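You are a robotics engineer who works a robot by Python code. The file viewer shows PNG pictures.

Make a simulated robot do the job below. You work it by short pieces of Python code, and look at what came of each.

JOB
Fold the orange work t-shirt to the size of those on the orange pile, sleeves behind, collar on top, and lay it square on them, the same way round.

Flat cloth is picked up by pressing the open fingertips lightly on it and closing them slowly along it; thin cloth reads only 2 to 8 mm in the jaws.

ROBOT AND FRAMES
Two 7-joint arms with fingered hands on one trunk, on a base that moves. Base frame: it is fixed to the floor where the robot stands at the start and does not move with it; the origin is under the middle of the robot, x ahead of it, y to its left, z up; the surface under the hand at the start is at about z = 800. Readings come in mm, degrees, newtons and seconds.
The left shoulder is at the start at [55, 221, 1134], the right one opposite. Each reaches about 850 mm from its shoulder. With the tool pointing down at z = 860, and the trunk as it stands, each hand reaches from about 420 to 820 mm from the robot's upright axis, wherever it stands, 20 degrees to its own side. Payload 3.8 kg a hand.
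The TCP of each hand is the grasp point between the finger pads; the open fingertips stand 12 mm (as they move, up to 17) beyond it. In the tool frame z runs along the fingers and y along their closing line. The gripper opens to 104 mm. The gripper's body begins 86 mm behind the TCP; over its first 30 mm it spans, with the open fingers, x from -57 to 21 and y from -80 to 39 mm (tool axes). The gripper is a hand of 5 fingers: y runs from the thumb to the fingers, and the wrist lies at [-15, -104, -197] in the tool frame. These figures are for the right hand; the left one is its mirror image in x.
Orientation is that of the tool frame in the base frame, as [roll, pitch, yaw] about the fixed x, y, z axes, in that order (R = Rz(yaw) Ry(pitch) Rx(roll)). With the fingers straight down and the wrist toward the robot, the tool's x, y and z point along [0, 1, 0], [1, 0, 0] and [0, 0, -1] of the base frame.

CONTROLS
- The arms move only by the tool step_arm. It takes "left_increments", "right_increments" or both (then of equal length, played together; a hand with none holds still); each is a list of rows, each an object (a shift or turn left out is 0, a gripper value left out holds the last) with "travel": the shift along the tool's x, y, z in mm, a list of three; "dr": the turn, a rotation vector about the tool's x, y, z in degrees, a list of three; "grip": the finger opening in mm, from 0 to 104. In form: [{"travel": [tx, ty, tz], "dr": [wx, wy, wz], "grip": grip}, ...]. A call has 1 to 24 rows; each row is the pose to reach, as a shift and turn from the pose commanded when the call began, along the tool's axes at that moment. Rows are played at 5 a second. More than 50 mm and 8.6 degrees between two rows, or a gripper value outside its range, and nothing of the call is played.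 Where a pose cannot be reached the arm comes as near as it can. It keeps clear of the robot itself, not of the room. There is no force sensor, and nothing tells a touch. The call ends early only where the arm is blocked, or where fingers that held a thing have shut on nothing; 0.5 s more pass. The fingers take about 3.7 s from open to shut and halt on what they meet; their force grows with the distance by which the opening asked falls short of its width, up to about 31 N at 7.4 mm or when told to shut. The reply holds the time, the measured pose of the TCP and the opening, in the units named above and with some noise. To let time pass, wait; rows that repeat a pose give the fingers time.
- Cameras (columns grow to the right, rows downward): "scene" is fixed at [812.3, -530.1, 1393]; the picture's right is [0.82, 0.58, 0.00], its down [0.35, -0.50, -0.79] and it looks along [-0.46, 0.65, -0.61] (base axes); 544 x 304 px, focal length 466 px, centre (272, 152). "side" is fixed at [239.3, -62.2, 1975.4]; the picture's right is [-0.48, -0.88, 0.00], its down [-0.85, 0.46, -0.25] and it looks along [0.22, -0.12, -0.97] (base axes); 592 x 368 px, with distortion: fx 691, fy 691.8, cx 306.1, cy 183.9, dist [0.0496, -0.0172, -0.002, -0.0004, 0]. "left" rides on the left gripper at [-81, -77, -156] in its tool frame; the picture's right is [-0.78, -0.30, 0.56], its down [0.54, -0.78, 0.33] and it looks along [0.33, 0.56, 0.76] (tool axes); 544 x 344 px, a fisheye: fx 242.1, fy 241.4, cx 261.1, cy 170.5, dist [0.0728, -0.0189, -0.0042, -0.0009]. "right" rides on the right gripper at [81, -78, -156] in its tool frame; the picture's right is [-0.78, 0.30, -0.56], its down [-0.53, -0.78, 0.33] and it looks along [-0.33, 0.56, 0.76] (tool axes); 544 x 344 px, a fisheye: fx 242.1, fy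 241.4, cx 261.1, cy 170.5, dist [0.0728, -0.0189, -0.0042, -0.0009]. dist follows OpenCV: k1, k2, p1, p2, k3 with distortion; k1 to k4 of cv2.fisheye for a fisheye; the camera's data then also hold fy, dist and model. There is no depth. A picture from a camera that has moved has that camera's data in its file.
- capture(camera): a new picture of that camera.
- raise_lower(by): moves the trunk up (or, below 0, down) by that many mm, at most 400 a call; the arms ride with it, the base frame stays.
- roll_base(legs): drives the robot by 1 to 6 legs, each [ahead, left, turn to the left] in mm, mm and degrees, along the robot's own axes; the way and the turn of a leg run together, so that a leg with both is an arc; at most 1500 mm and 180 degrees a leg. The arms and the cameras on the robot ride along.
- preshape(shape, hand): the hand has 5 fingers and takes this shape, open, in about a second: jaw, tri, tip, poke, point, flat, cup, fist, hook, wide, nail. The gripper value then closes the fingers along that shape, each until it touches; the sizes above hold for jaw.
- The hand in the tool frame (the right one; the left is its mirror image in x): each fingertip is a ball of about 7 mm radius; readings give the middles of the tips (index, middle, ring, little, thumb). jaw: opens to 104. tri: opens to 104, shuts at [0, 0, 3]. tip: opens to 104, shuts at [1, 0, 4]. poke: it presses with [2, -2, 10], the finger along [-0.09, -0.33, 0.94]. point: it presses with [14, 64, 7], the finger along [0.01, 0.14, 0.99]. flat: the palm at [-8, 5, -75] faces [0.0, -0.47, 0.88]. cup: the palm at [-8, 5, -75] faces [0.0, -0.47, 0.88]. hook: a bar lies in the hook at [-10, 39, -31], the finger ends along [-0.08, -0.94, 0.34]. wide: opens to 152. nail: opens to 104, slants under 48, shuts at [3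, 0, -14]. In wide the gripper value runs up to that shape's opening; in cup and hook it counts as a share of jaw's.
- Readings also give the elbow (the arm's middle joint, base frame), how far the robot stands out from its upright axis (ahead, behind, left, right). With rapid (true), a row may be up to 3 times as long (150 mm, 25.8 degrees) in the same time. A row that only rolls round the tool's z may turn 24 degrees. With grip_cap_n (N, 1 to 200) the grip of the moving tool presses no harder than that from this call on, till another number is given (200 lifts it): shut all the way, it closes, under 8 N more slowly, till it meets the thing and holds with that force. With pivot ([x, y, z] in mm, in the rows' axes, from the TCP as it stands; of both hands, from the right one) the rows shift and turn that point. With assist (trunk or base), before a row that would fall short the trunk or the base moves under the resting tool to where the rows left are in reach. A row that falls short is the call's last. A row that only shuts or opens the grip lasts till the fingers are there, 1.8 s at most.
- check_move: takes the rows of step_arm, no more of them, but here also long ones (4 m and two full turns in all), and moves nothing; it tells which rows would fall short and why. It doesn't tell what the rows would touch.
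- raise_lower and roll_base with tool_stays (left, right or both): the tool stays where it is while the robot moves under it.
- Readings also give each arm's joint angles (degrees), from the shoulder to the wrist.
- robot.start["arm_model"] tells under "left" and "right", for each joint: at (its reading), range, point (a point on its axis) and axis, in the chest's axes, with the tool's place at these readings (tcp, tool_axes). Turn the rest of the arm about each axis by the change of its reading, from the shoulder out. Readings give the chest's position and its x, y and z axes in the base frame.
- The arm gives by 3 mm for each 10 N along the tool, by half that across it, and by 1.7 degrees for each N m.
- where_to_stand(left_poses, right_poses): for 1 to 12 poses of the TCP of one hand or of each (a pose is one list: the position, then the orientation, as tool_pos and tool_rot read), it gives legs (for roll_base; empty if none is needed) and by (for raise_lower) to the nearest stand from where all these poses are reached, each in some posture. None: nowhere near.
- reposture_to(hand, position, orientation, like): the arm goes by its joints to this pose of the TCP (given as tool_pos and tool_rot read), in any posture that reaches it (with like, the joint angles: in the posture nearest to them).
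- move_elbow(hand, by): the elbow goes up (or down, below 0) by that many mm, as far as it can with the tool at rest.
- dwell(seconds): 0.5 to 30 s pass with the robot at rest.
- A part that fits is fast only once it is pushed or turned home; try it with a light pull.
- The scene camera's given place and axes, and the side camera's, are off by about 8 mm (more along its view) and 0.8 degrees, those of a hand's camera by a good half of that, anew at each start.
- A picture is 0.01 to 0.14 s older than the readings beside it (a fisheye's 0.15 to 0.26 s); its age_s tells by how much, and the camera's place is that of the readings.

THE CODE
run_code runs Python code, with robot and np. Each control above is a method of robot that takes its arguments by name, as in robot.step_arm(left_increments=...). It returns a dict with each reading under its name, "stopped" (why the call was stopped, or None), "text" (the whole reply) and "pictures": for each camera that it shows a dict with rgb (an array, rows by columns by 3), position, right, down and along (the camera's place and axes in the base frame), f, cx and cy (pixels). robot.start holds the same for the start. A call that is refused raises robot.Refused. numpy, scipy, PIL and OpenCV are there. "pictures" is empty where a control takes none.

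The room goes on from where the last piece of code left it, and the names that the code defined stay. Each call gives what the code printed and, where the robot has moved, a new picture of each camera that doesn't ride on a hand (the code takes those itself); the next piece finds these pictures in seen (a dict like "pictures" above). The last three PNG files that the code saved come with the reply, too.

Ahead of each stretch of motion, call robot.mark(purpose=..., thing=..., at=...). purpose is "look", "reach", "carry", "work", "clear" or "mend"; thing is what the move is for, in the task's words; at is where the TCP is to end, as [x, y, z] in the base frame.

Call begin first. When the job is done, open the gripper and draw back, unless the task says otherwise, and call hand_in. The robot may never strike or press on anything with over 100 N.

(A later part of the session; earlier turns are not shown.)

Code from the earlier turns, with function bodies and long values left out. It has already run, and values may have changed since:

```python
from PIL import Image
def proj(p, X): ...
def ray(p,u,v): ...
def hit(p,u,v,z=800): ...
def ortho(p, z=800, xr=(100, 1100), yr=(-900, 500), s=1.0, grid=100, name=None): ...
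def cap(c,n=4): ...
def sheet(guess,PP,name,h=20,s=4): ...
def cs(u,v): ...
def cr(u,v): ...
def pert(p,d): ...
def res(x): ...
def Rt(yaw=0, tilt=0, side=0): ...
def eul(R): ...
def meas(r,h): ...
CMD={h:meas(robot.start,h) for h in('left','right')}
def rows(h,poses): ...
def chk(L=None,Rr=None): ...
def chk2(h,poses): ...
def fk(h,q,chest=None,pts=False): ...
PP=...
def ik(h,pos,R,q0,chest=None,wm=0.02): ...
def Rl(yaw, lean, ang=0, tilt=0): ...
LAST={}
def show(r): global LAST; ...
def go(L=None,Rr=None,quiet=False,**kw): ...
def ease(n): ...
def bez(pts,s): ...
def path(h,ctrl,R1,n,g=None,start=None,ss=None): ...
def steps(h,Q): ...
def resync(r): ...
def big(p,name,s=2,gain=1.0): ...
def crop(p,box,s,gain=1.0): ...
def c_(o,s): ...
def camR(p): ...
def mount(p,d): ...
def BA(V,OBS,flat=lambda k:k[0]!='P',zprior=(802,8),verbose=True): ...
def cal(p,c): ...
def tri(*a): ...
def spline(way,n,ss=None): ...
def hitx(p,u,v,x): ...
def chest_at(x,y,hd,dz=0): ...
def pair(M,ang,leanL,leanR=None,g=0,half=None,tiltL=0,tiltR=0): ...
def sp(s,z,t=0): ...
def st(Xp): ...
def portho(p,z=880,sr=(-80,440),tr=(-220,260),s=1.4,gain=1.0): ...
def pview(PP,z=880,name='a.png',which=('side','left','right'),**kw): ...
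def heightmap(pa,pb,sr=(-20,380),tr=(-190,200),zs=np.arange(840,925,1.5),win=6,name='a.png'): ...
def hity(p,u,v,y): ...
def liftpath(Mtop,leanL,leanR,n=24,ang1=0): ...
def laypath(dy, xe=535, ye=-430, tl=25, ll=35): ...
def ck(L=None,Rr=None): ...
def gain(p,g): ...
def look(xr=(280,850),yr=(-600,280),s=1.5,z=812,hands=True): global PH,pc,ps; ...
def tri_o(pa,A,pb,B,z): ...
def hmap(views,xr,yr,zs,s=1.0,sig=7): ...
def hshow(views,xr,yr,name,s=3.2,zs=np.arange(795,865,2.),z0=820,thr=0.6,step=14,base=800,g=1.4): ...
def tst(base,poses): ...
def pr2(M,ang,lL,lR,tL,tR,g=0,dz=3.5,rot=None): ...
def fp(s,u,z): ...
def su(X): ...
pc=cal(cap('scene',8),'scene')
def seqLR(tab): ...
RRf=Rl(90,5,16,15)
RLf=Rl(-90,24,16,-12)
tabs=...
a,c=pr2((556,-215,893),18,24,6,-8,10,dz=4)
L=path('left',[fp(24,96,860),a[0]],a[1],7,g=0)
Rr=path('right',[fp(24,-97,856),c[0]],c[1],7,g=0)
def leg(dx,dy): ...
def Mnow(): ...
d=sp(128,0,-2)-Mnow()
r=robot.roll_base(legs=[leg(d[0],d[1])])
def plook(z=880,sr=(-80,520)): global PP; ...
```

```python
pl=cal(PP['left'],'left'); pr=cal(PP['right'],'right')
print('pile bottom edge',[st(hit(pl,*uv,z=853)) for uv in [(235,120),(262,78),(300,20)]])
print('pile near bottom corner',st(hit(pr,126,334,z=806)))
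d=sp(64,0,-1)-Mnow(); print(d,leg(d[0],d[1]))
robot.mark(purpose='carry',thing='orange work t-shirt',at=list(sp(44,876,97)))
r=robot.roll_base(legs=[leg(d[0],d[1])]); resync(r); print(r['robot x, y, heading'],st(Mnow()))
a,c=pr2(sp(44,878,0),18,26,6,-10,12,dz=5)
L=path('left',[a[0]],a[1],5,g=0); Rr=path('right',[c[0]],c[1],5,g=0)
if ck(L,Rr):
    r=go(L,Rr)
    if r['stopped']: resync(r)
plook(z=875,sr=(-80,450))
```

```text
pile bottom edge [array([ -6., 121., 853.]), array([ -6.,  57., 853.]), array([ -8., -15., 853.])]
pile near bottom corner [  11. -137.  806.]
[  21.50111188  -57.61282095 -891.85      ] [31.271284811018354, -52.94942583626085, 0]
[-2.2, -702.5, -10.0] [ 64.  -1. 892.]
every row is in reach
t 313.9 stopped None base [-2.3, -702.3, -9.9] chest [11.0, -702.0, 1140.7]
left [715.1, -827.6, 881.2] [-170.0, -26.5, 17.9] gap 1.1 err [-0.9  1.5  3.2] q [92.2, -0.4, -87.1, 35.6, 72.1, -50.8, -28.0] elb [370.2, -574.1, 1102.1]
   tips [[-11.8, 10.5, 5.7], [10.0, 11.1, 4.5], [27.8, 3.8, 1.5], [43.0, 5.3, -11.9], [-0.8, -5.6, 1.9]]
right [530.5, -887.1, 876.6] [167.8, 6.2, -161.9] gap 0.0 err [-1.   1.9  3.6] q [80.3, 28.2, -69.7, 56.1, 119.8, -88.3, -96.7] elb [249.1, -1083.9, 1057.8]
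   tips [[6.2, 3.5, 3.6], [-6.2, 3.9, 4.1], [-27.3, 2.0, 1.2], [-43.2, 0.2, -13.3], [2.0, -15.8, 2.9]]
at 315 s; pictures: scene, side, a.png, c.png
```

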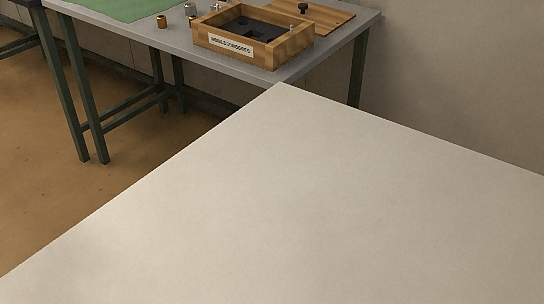

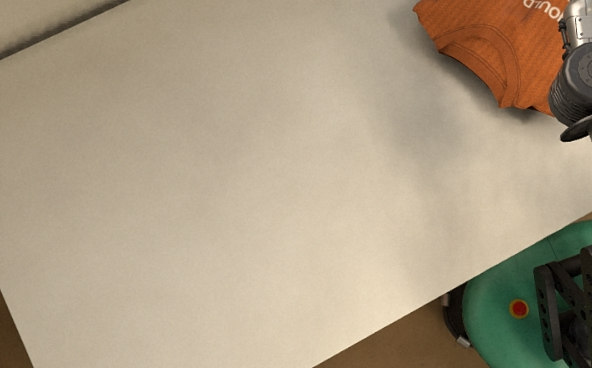

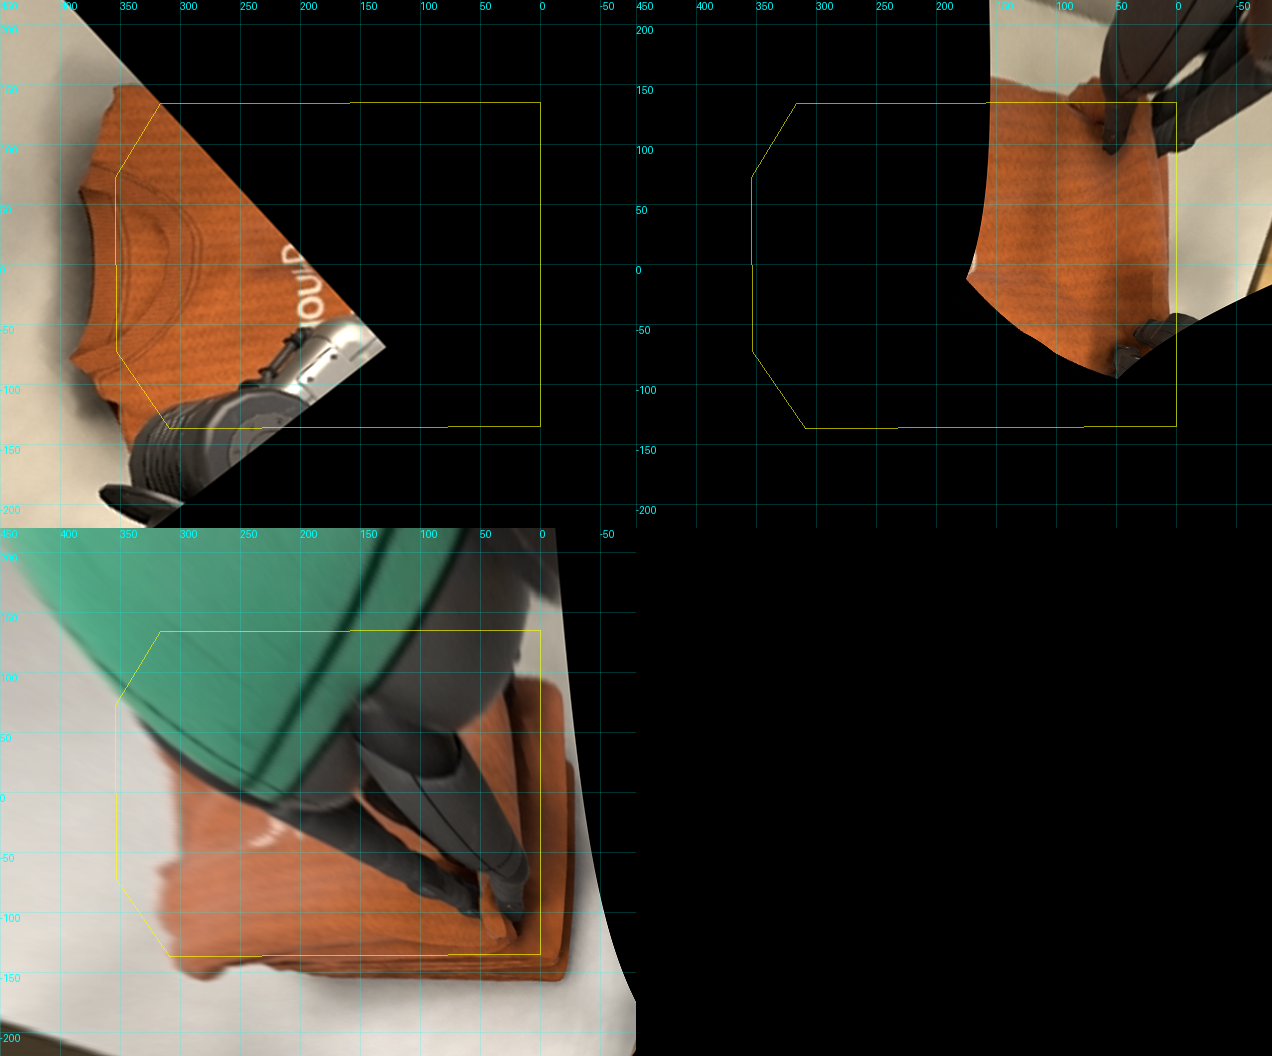

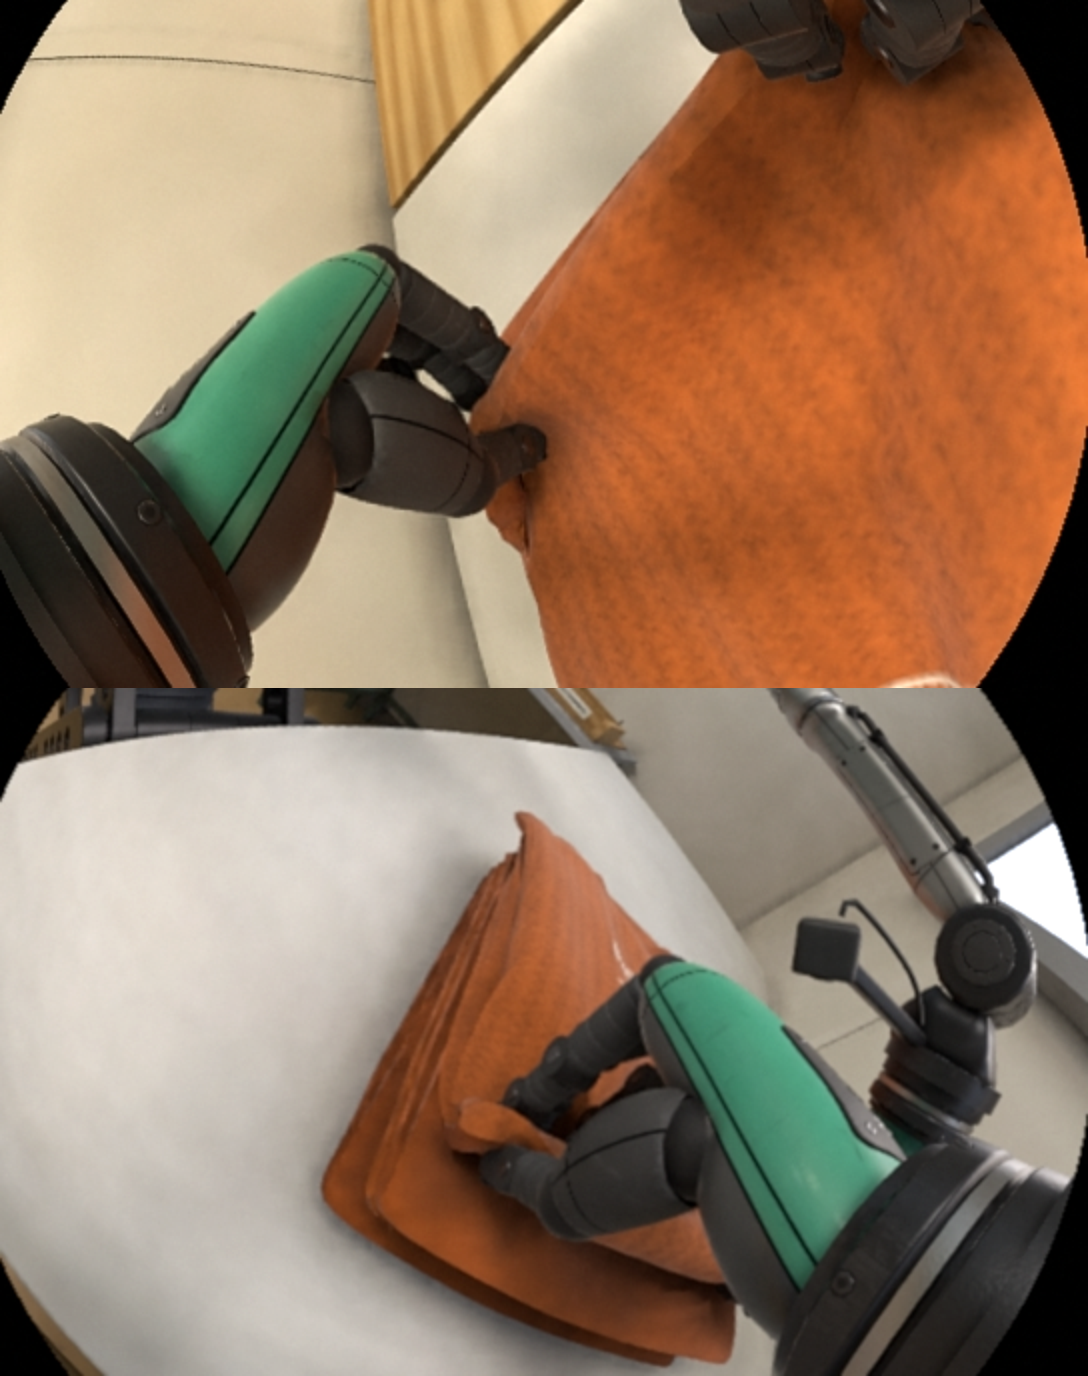

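```python
Q=[pr2(sp(s,z,0),18,26,6,-10,12,g=g,dz=5) for s,z,g in [(41,884,0),(35,885,0),(30,884,0),(28,882,0),(24,883,14),(17,885,28),(9,889,40),(1,897,44),(-5,912,44)]]
L=[q[0] for q in Q]; Rr=[q[1] for q in Q]
n=11
L+=path('left',[sp(-12,990,97),sp(60,1050,150)],Rl(-90,28,18,5),n,g=44,start=L[-1][:2])
Rr+=path('right',[sp(-12,990,-100),sp(40,1050,-130)],Rl(90,10,18,5),n,g=44,start=Rr[-1][:2])
ok=ck(L,Rr)
if ok:
    robot.mark(purpose='carry',thing='orange work t-shirt',at=list(sp(28,882,97)))
    r=go(L[:4],Rr[:4],quiet=True)
    robot.mark(purpose='clear',thing='orange work t-shirt',at=list(sp(60,1050,150)))
    r=go(L[4:],Rr[4:])
    if r['stopped']: resync(r)
    plook(z=880,sr=(-80,450))
```

```text
left hand would fall short: row 6, 7, 8, 9, 10, 11, 12, 13, 14 (row 6: the arm is stretched; short by 7.0 mm and 0.0 degrees; another posture of the arm reaches the last pose; with assist the robot looks for a place from which the rows are in reach)
at 315 s; pictures: scene, side
```

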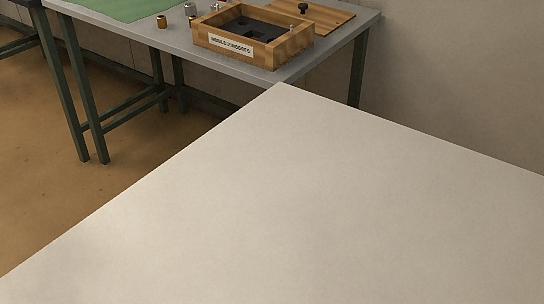

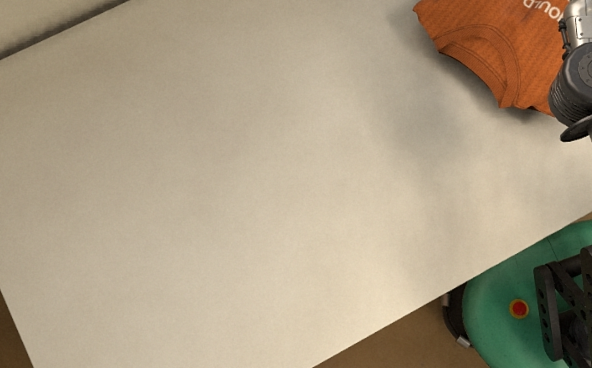

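```python
Q=[pr2(sp(s,z,0),18,ll,6,tl,12,g=g,dz=5) for s,z,g,ll,tl in [(41,884,0,27,-10),(35,885,0,28,-9),(30,884,0,29,-9),(28,883,0,30,-8),(24,884,14,31,-7),(17,886,28,33,-6),(9,890,40,35,-4),(2,898,44,37,-2),(-3,913,44,38,0)]]
L=[q[0] for q in Q]; Rr=[q[1] for q in Q]
n=11
L+=path('left',[sp(-5,990,97),sp(60,1050,150)],Rl(-90,32,18,5),n,g=44,start=L[-1][:2])
Rr+=path('right',[sp(-8,990,-100),sp(40,1050,-130)],Rl(90,10,18,5),n,g=44,start=Rr[-1][:2])
ok=ck(L,Rr)
if ok:
    robot.mark(purpose='carry',thing='orange work t-shirt',at=list(sp(28,883,97)))
    r=go(L[:4],Rr[:4],quiet=True)
    robot.mark(purpose='clear',thing='orange work t-shirt',at=list(sp(60,1050,150)))
    r=go(L[4:],Rr[4:])
    if r['stopped']: resync(r)
    plook(z=880,sr=(-80,450))
```

```text
every row is in reach
t 319.4 stopped None base [-2.3, -702.4, -10.0] chest [12.7, -703.3, 1140.7]
left [762.5, -799.8, 1049.2] [175.0, -32.1, 17.7] gap 42.9 err [ 0.5 -1.1 -0.8] q [101.5, 10.1, -75.9, 42.0, 81.4, -50.6, -43.8] elb [381.0, -519.9, 1154.8]
   tips [[-5.6, 28.9, 4.4], [10.9, 29.1, 4.7], [28.0, 28.8, -0.1], [43.1, 31.0, -12.3], [0.4, -29.7, 3.1]]
right [501.9, -902.7, 1049.5] [174.9, 10.0, -162.0] gap 44.0 err [ 0.9 -0.8 -0.5] q [94.4, 38.0, -65.2, 75.1, 121.1, -93.4, -78.4] elb [229.1, -1126.9, 1128.0]
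   tips [[6.0, 30.3, 3.8], [-11.5, 29.0, 4.3], [-28.0, 29.5, 1.2], [-42.5, 30.6, -12.1], [0.0, -30.8, 3.2]]
at 319 s; pictures: scene, side, a.png, c.png
```

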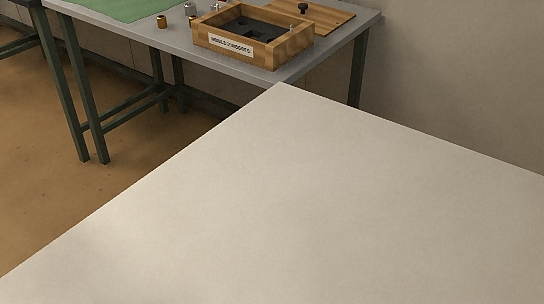

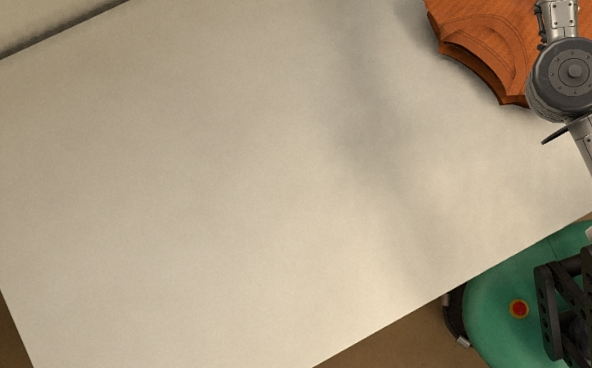

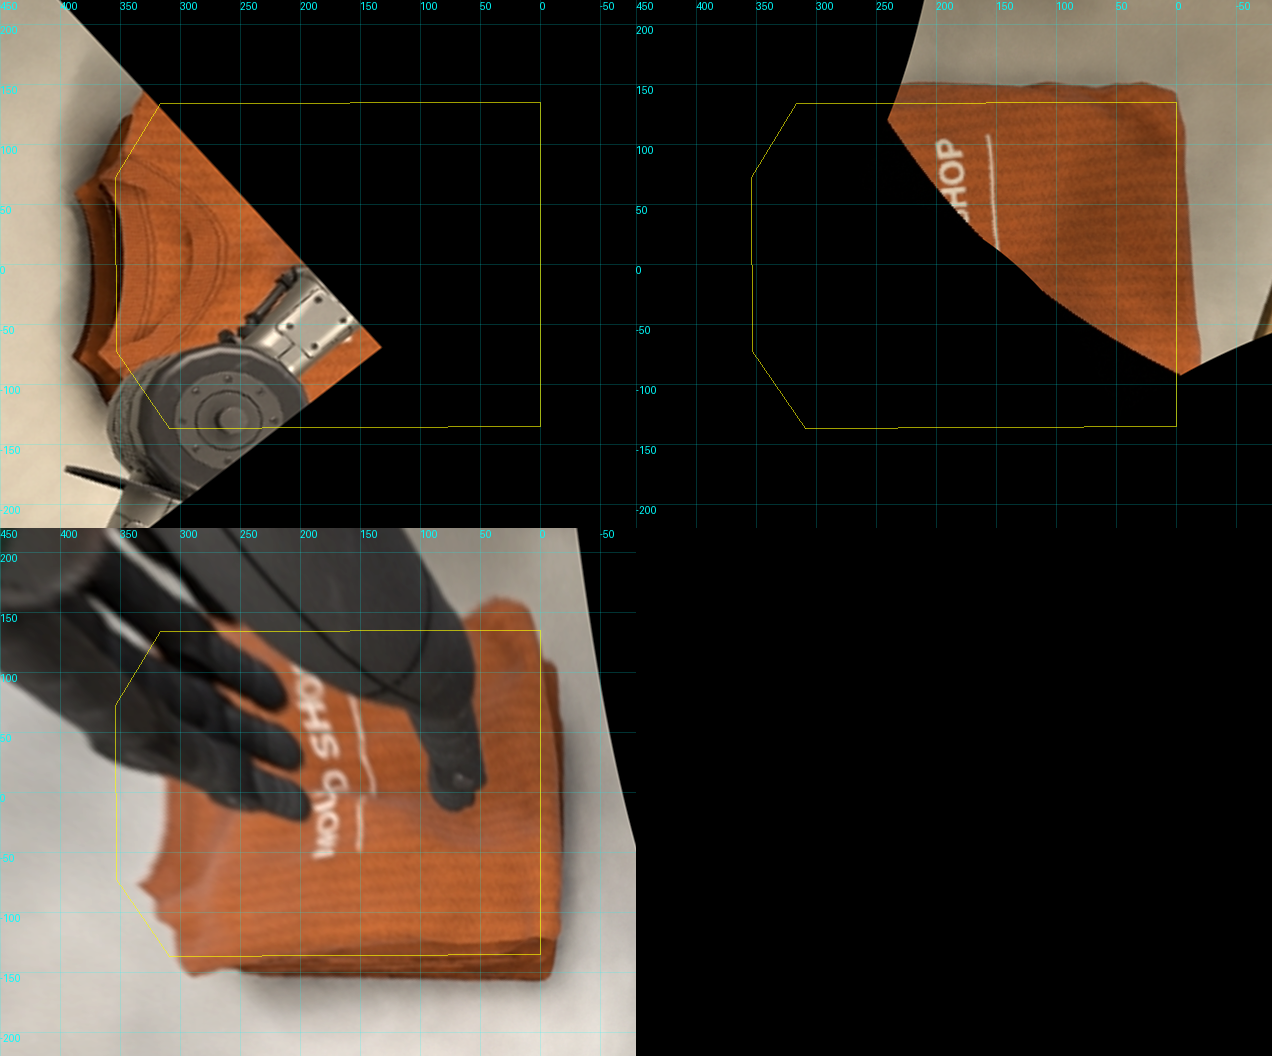

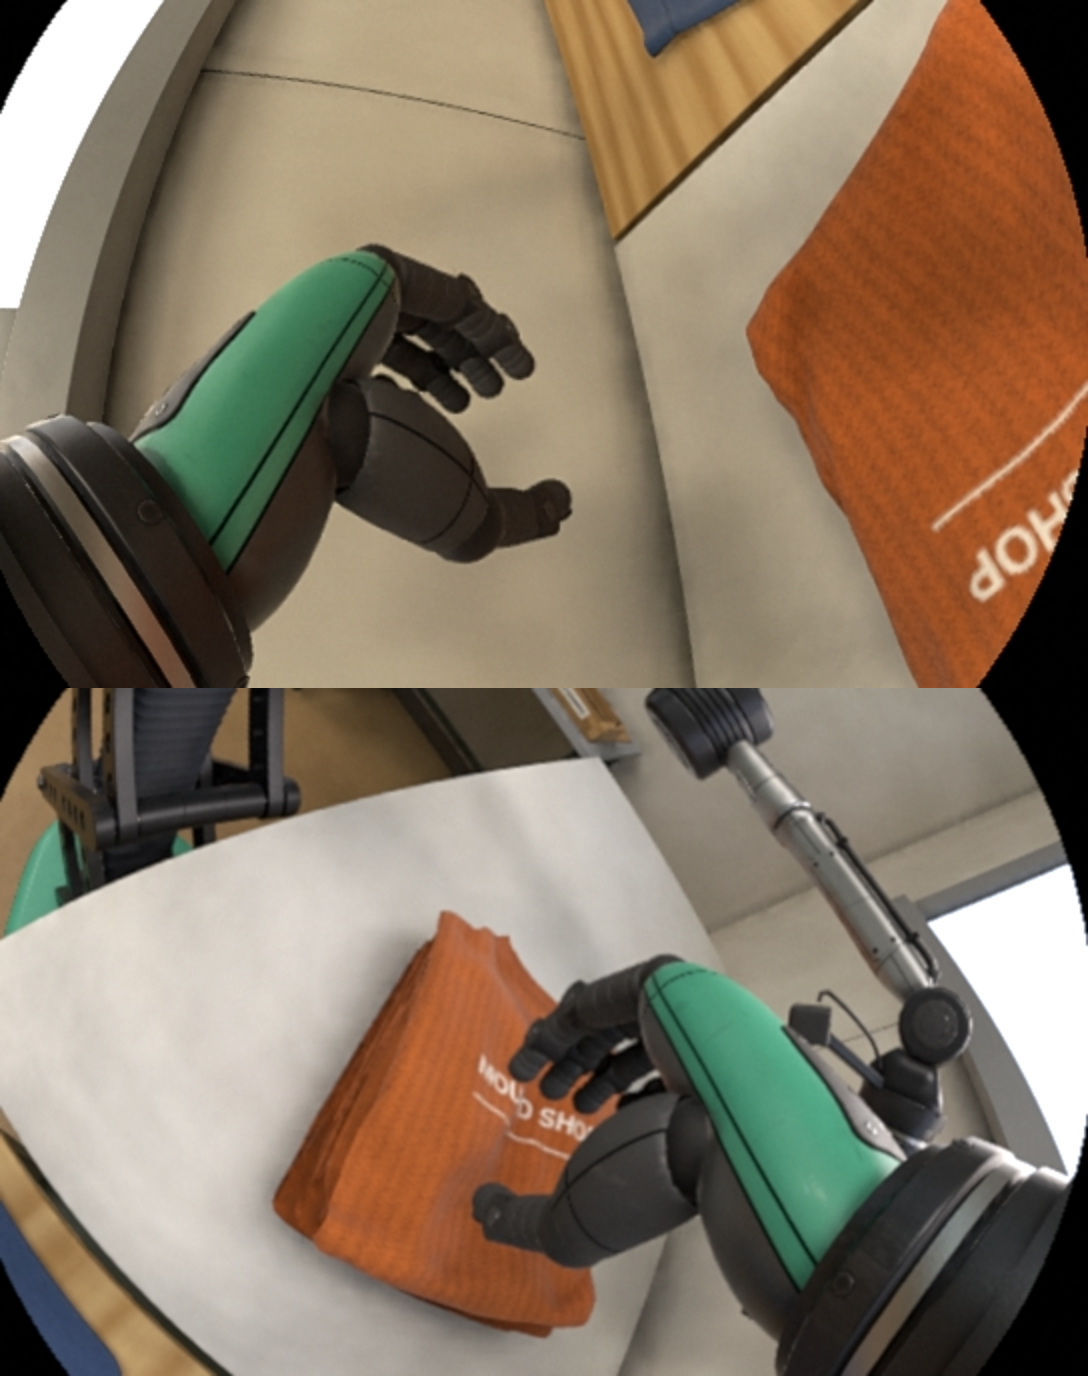

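```python
import inspect
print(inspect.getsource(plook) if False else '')
from PIL import Image
ps={}
for c in ['scene','side','left','right']:
    r=robot.capture(camera=c)
    ps[c]=r['pictures'][c]
print(r['text'])
a=Image.fromarray(ps['scene']['rgb']).resize((1088,608),Image.LANCZOS); a.save('f1.png')
b=Image.fromarray(ps['side']['rgb']).resize((1184,736),Image.LANCZOS); b.save('f2.png')
c=Image.fromarray(np.hstack([ps['left']['rgb'],ps['right']['rgb']])).resize((1632,516),Image.LANCZOS); c.save('f3.png')
```

```text
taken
at 319 s; pictures: f1.png, f2.png, f3.png
```

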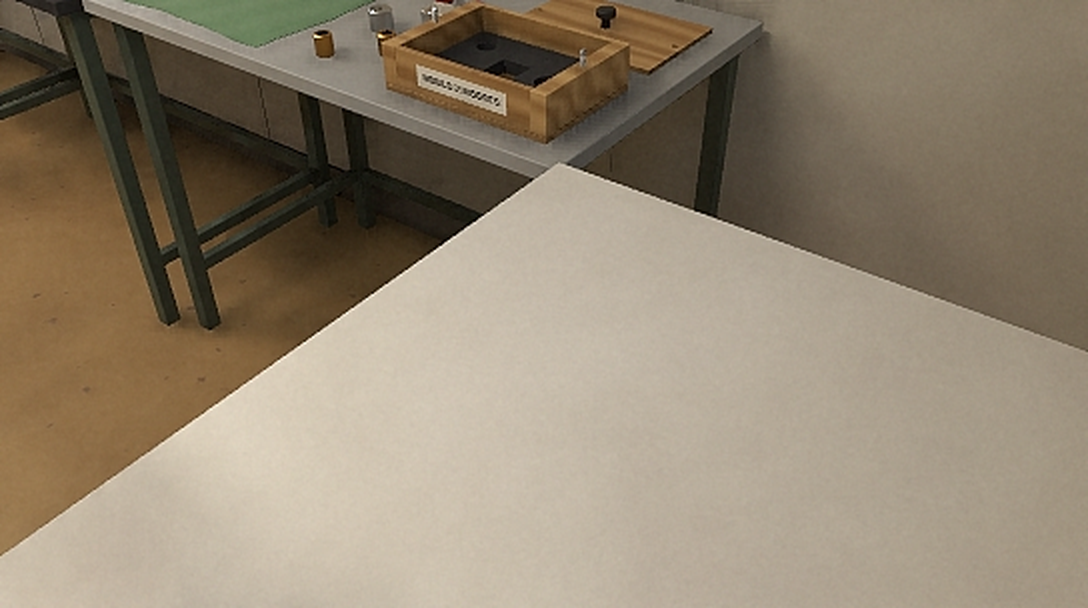

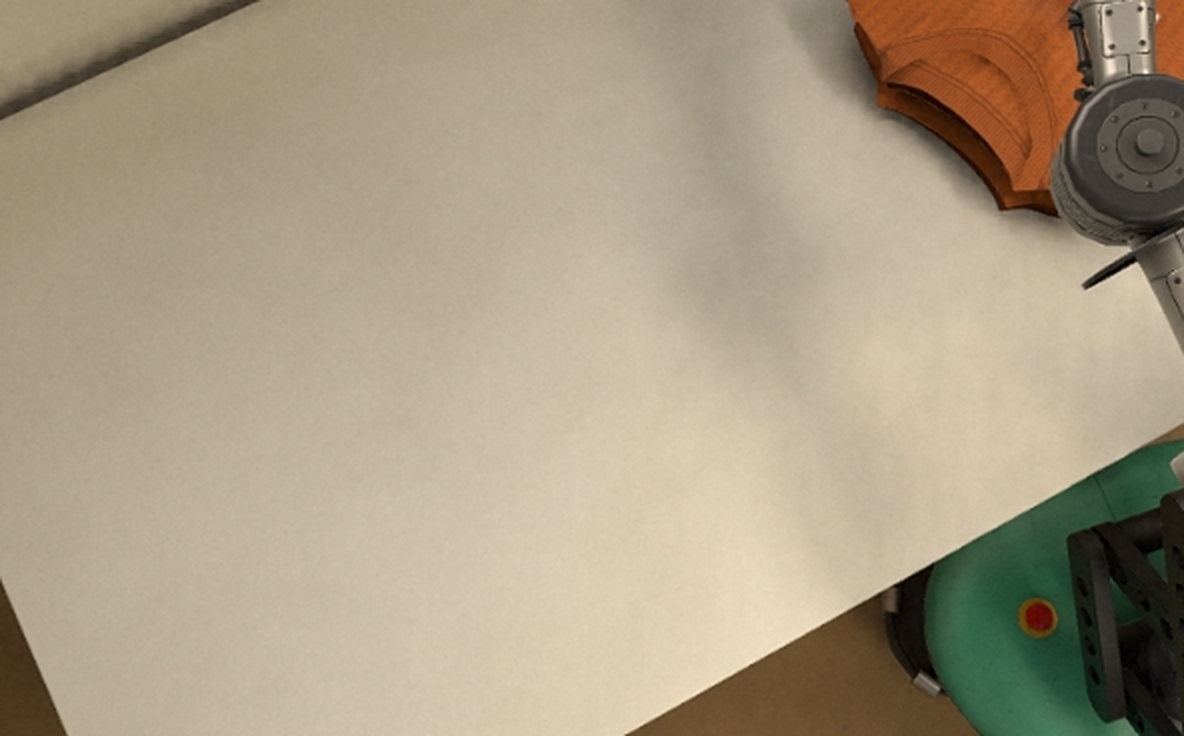

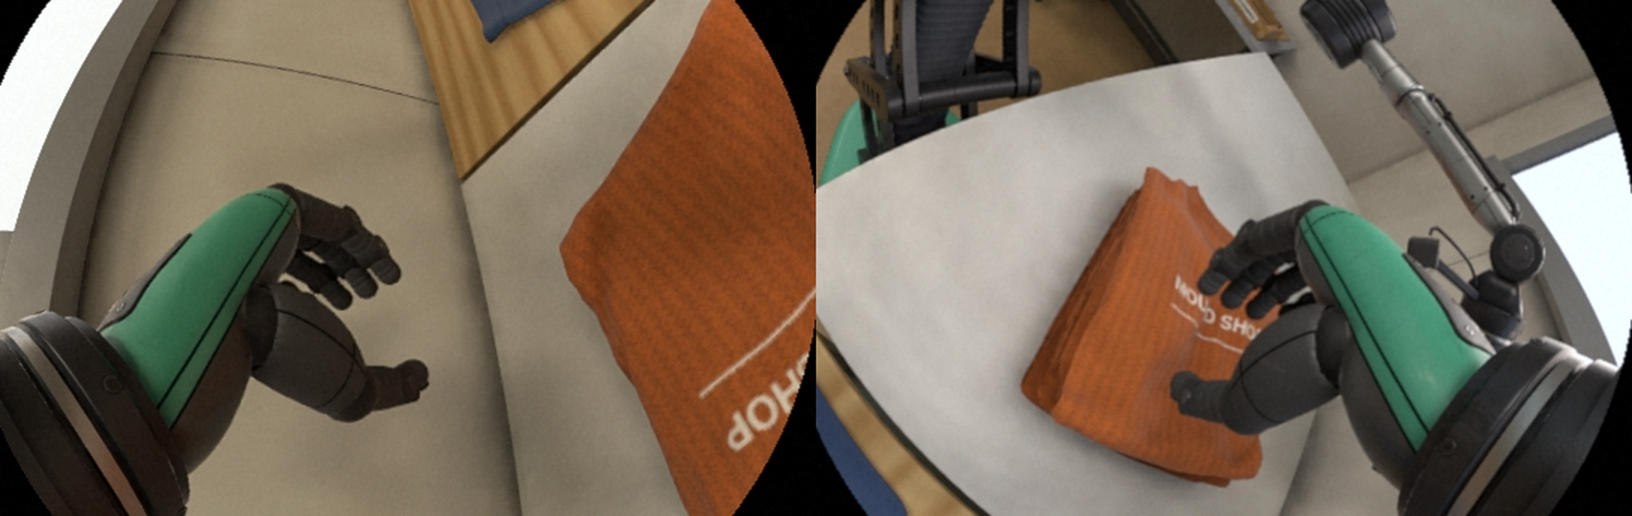

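```python
R_=Image.fromarray(ps['right']['rgb']).crop((110,90,330,340)).resize((1100,1250),Image.BICUBIC); R_.save('f1.png')
S_=Image.fromarray(ps['side']['rgb']).crop((400,0,592,130)).resize((1152,780),Image.BICUBIC); S_.save('f2.png')
print(CMD)
print({k:v for k,v in LAST.items() if k not in('pictures','text')} if isinstance(LAST,dict) else LAST)
```

```text
{'left': (array([ 762.01519464, -798.67111303, 1050.        ]), array([[ 0.80654167,  0.26391606,  0.52899797],
       [ 0.26206127, -0.96170957,  0.08024089],
       [ 0.52991926,  0.07391226, -0.84482102]])), 'right': (array([ 500.98856442, -901.94307591, 1050.        ]), array([[-0.93660783, -0.3222348 ,  0.13758818],
       [-0.30432233,  0.94276066,  0.13634608],
       [-0.17364818,  0.08583165, -0.98106026]]))}
{'stopped': None, 'time_s': 319.4, 'left_tool_pos': [762.5, -799.8, 1049.2], 'left_tool_rot': [175.0, -32.1, 17.7], 'left_finger_gap': 42.9, 'left_shape': 'jaw', 'left_fingertips': [[-5.6, 28.9, 4.4], [10.9, 29.1, 4.7], [28.0, 28.8, -0.1], [43.1, 31.0, -12.3], [0.4, -29.7, 3.1]], 'left_joint angles': [101.5, 10.1, -75.9, 42.0, 81.4, -50.6, -43.8], 'left_elbow': [381.0, -519.9, 1154.8], 'right_tool_pos': [501.9, -902.7, 1049.5], 'right_tool_rot': [174.9, 10.0, -162.0], 'right_finger_gap': 44.0, 'right_shape': 'jaw', 'right_fingertips': [[6.0, 30.3, 3.8], [-11.5, 29.0, 4.3], [-28.0, 29.5, 1.2], [-42.5, 30.6, -12.1], [0.0, -30.8, 3.2]], 'right_joint angles': [94.4, 38.0, -65.2, 75.1, 121.1, -93.4, -78.4], 'right_elbow': [229.1, -1126.9, 1128.0], "left joints allow a turn about the tool's z of": [10.0, -110.0], "right joints allow a turn about the tool's z of": [260.0, -90.0], 'trunk travel left (down, up)': [-213.0, 243.0], 'robot x, y, heading': [-2.3, -702.4, -10.0], 'stands out': [820.0, 340.0, 330.0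, 460.0], 'chest position': [12.7, -703.3, 1140.7], 'chest axes': [[0.9731, -0.171, -0.1546], [0.1731, 0.9849, -0.0002], [0.1523, -0.0266, 0.988]]}
at 319 s; pictures: f1.png, f2.png
```

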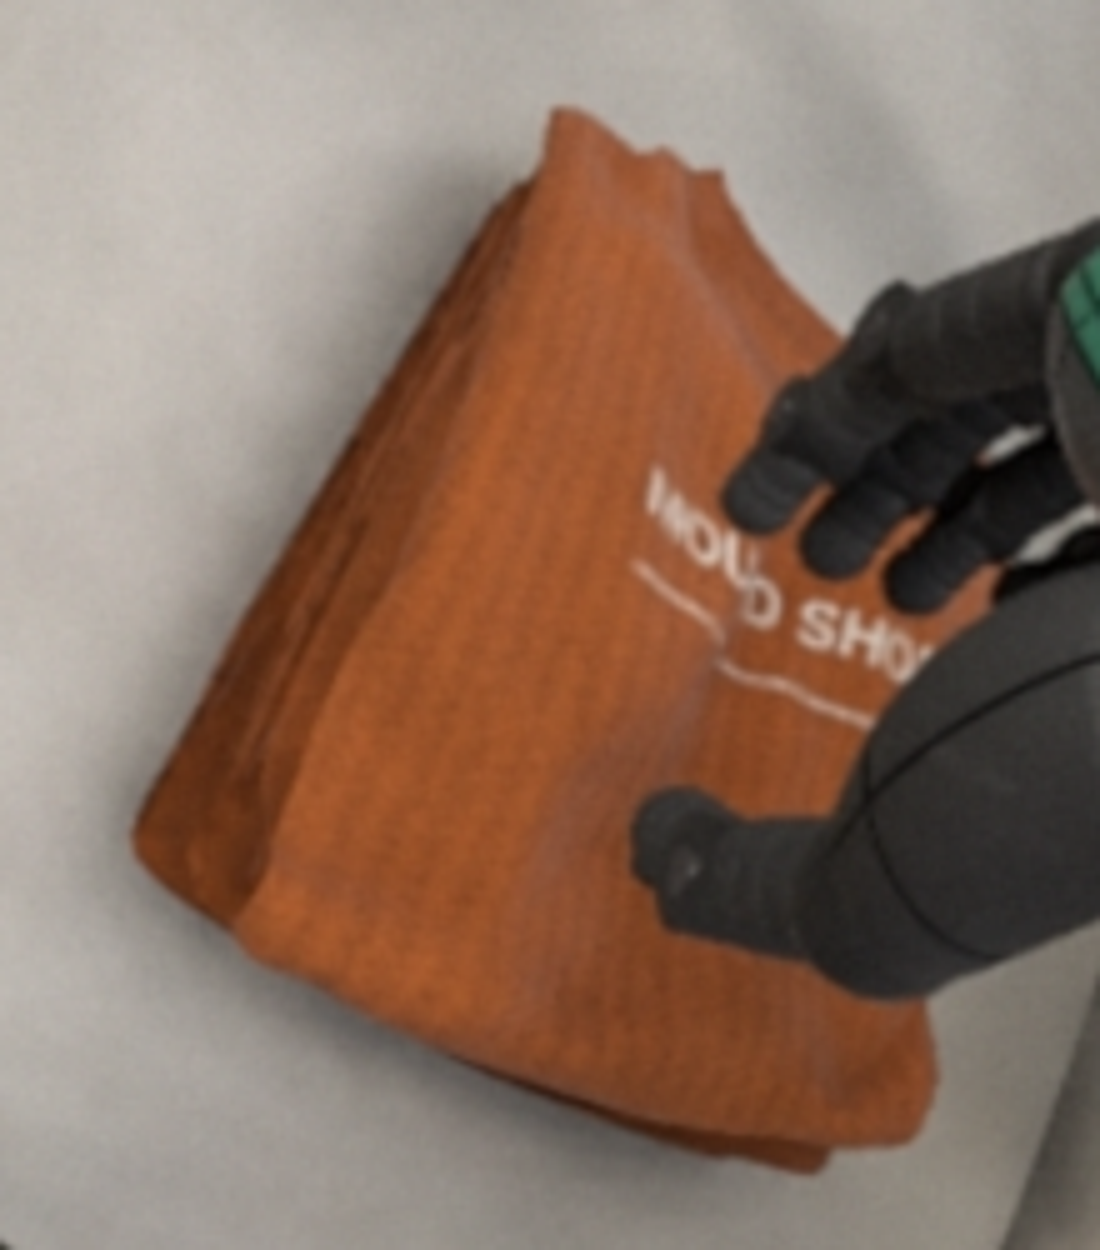

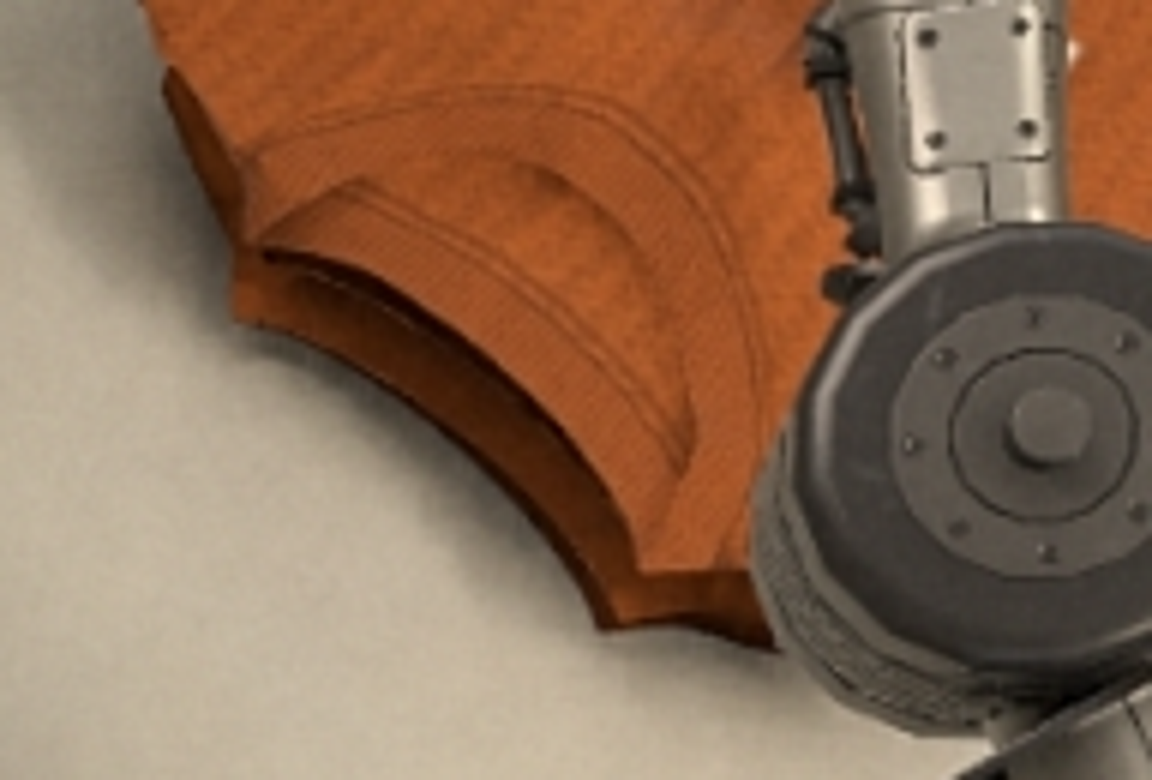

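```python
import cv2
K=np.array([[242.1,0,261.1],[0,241.4,170.5],[0,0,1]]);D=np.array([0.0728,-0.0189,-0.0042,-0.0009])
def lproj(p,R,X):
    c=p+R@np.array([-81,-77,-156.]); A=np.array([[-0.78,-0.30,0.56],[0.54,-0.78,0.33],[0.33,0.56,0.76]])
    q=(A@(R.T@(np.array(X)-c).T)).T
    return cv2.fisheye.projectPoints(q.reshape(-1,1,3),np.zeros(3),np.zeros(3),K,D)[0].reshape(-1,2).round()
X=[sp(0,880,135),sp(160,880,135),sp(312,880,135),sp(354,880,72),sp(312,880,-135),sp(0,880,-135)]
print(np.round(X))
for p in [(560,-470,1070),(620,-470,1070),(520,-520,1070)]:
    for yaw,lean in [(-72,15),(-50,15),(-30,10),(0,10)]:
        print(p,yaw,lean,lproj(np.array(p,float),Rl(yaw,lean,0),X).astype(int).tolist())
print(np.round(Rl(-90,32,17.5,5),2))
```

```text
[[ 766. -860.  880.]
 [ 718. -708.  880.]
 [ 672. -563.  880.]
 [ 599. -542.  880.]
 [ 414. -644.  880.]
 [ 508. -942.  880.]]
(560, -470, 1070) -72 15 [[258, 93], [275, 134], [299, 192], [337, 191], [427, 81], [331, 11]]
(560, -470, 1070) -50 15 [[311, 60], [316, 109], [319, 178], [354, 192], [487, 119], [412, -1]]
(560, -470, 1070) -30 10 [[361, 38], [349, 93], [330, 166], [359, 195], [512, 180], [486, 17]]
(560, -470, 1070) 0 10 [[464, 45], [424, 100], [368, 166], [378, 210], [516, 290], [590, 107]]
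(620, -470, 1070) -72 15 [[274, 80], [296, 120], [328, 181], [372, 178], [463, 62], [351, -4]]
(620, -470, 1070) -50 15 [[331, 52], [340, 103], [349, 179], [392, 195], [530, 116], [439, -10]]
(620, -470, 1070) -30 10 [[384, 37], [376, 97], [359, 179], [394, 212], [552, 198], [515, 22]]
(620, -470, 1070) 0 10 [[488, 60], [448, 121], [387, 196], [398, 247], [532, 332], [609, 134]]
(520, -520, 1070) -72 15 [[248, 116], [264, 161], [285, 225], [320, 228], [416, 121], [322, 33]]
(520, -520, 1070) -50 15 [[295, 80], [296, 133], [295, 204], [325, 222], [458, 157], [396, 19]]
(520, -520, 1070) -30 10 [[338, 53], [321, 110], [299, 183], [322, 212], [470, 204], [463, 31]]
(520, -520, 1070) 0 10 [[433, 49], [388, 103], [331, 166], [337, 206], [467, 285], [565, 105]]
[[ 0.81  0.26  0.53]
 [ 0.26 -0.96  0.08]
 [ 0.53  0.07 -0.84]]
at 319 s; pictures: none, as the robot has not moved
```

```python
pl=np.array([590,-470,1070.]); pr_=np.array([410,-990,1070.])
L=path('left',[pl],Rl(-35,10,0),12,44)
Rr=path('right',[pr_],CMD['right'][1],12,44)
if ck(L,Rr):
    robot.mark(purpose='clear',thing='orange work t-shirt',at=pl.tolist())
    LAST=go(L,Rr)
    plook(880)
```

```text
every row is in reach
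t 322.4 stopped None base [-2.3, -702.4, -10.0] chest [12.7, -703.4, 1140.5]
left [590.3, -470.8, 1069.4] [171.7, -5.7, 55.4] gap 42.9 err [ 0.3 -0.8 -0.6] q [99.1, 79.5, -71.0, 107.0, 88.2, -63.3, 2.0] elb [218.2, -228.9, 1144.9]
   tips [[-5.6, 28.9, 4.4], [10.9, 29.1, 4.7], [28.0, 28.8, -0.1], [43.1, 31.0, -12.3], [0.4, -29.7, 3.1]]
right [410.5, -990.5, 1068.9] [174.9, 10.0, -162.0] gap 44.0 err [ 0.5 -0.5 -1.1] q [91.2, 59.6, -59.8, 92.5, 128.8, -98.1, -78.6] elb [139.1, -1193.1, 1125.9]
   tips [[6.0, 30.3, 3.8], [-11.5, 29.0, 4.3], [-28.0, 29.5, 1.2], [-42.5, 30.6, -12.1], [0.0, -30.8, 3.2]]
at 322 s; pictures: scene, side, a.png, c.png
```

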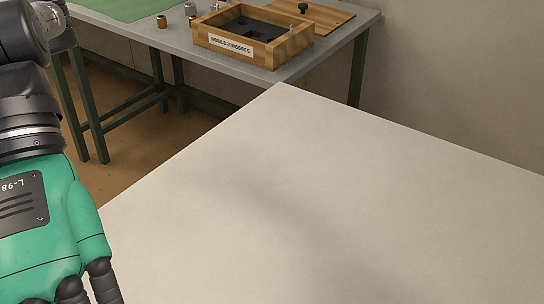

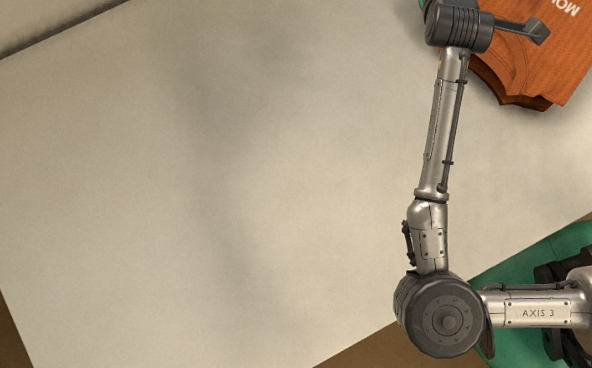

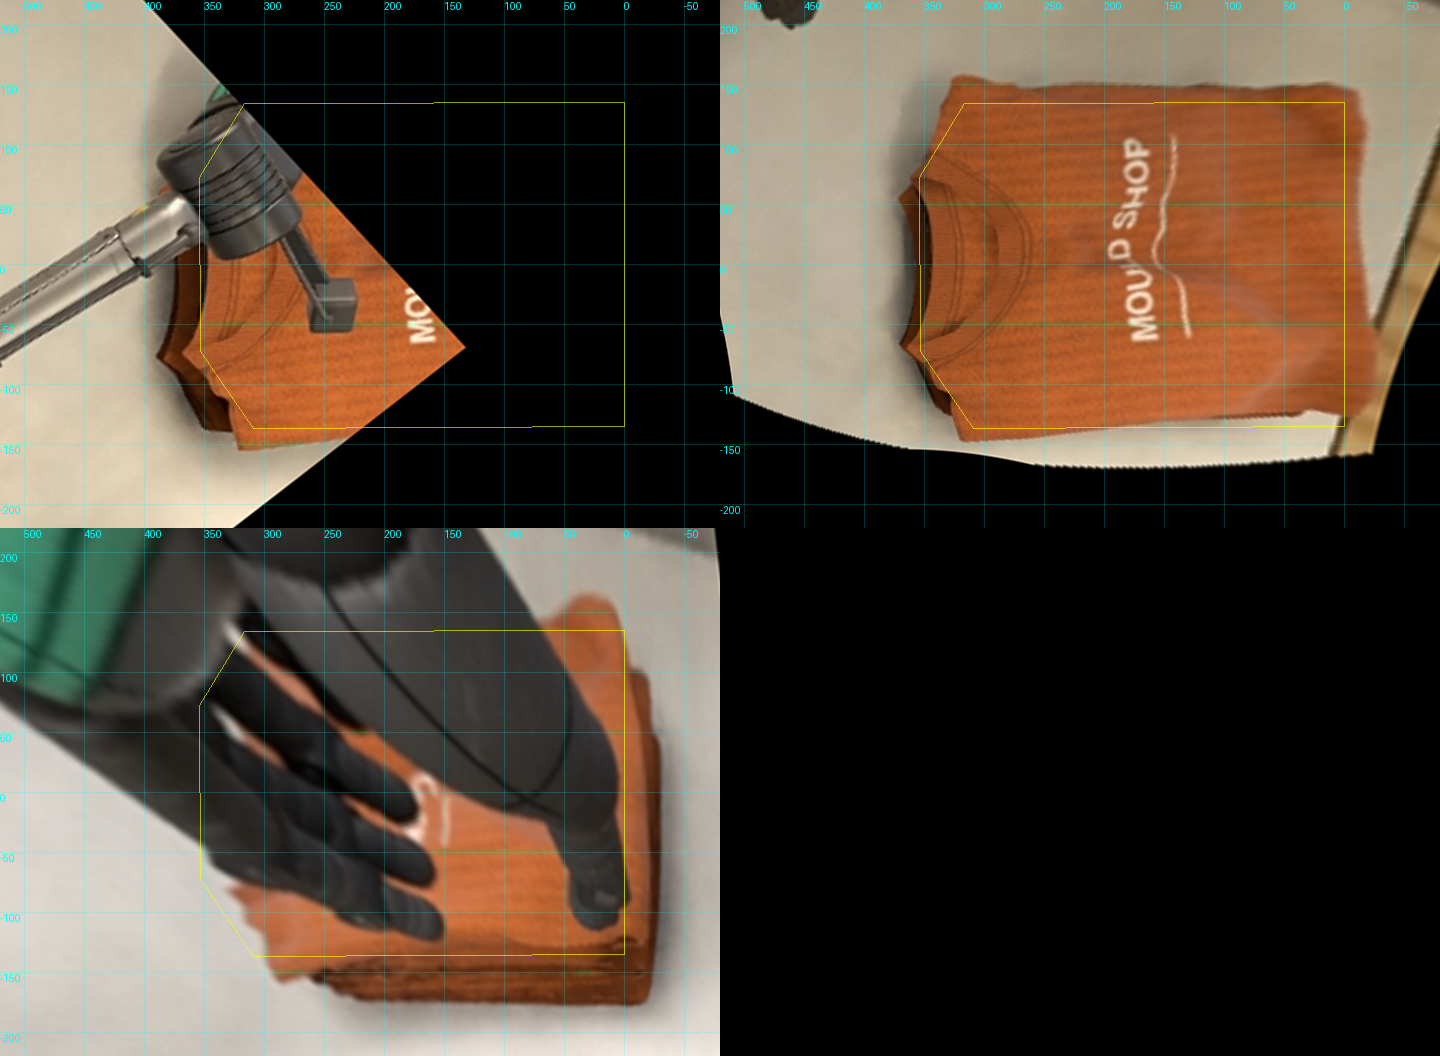

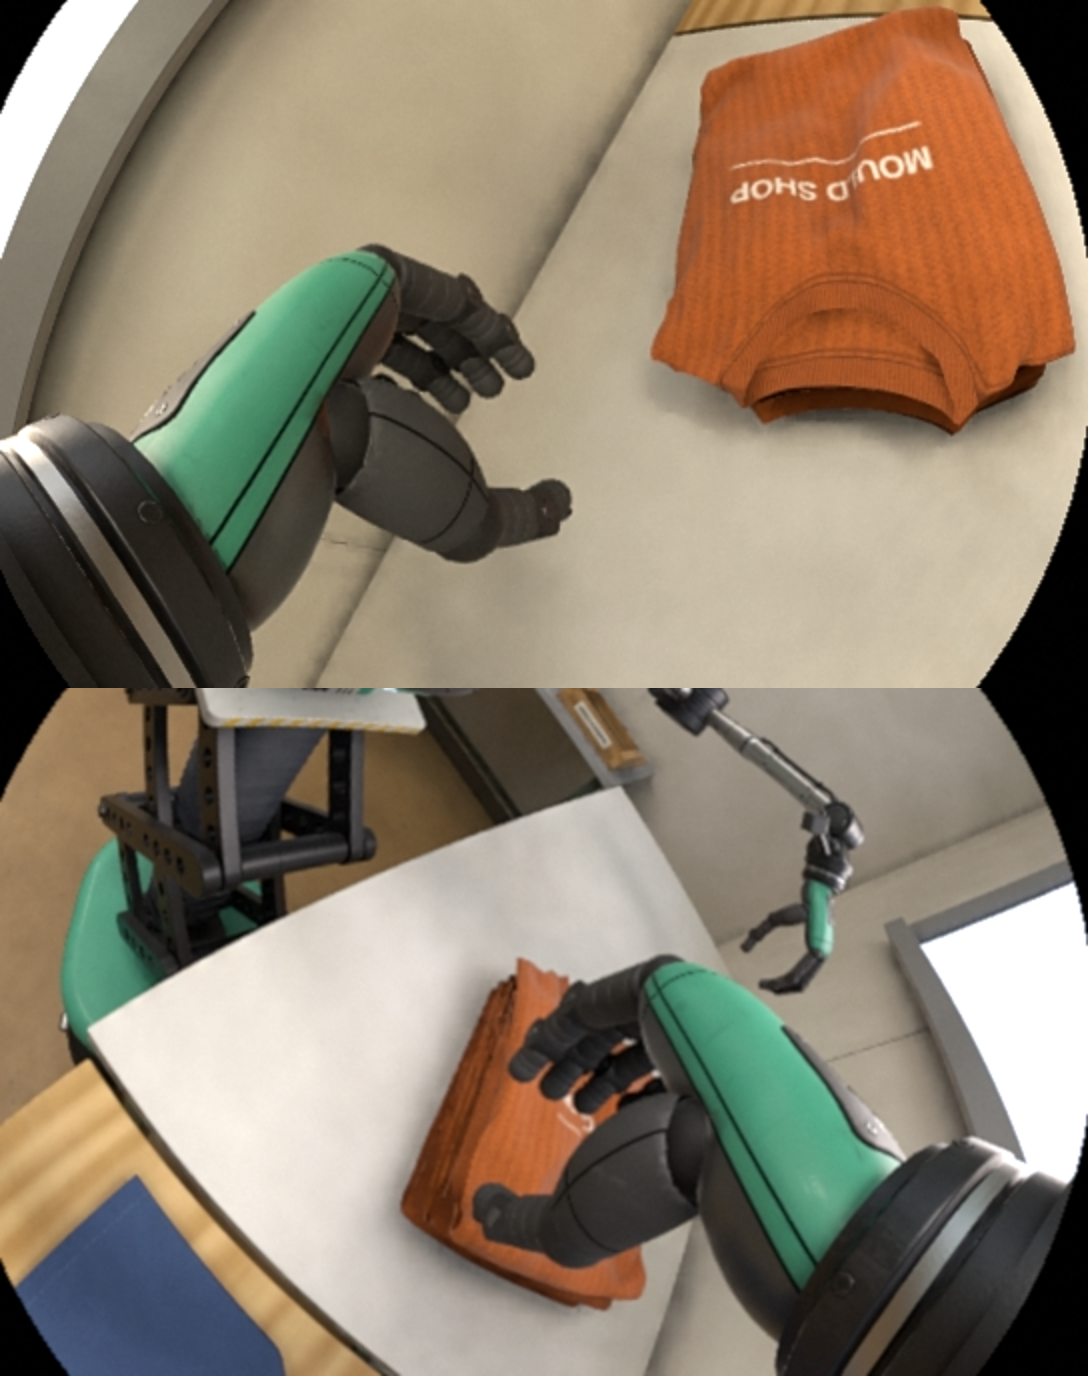

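Request:
hand_in()

```text
Handed in.
```

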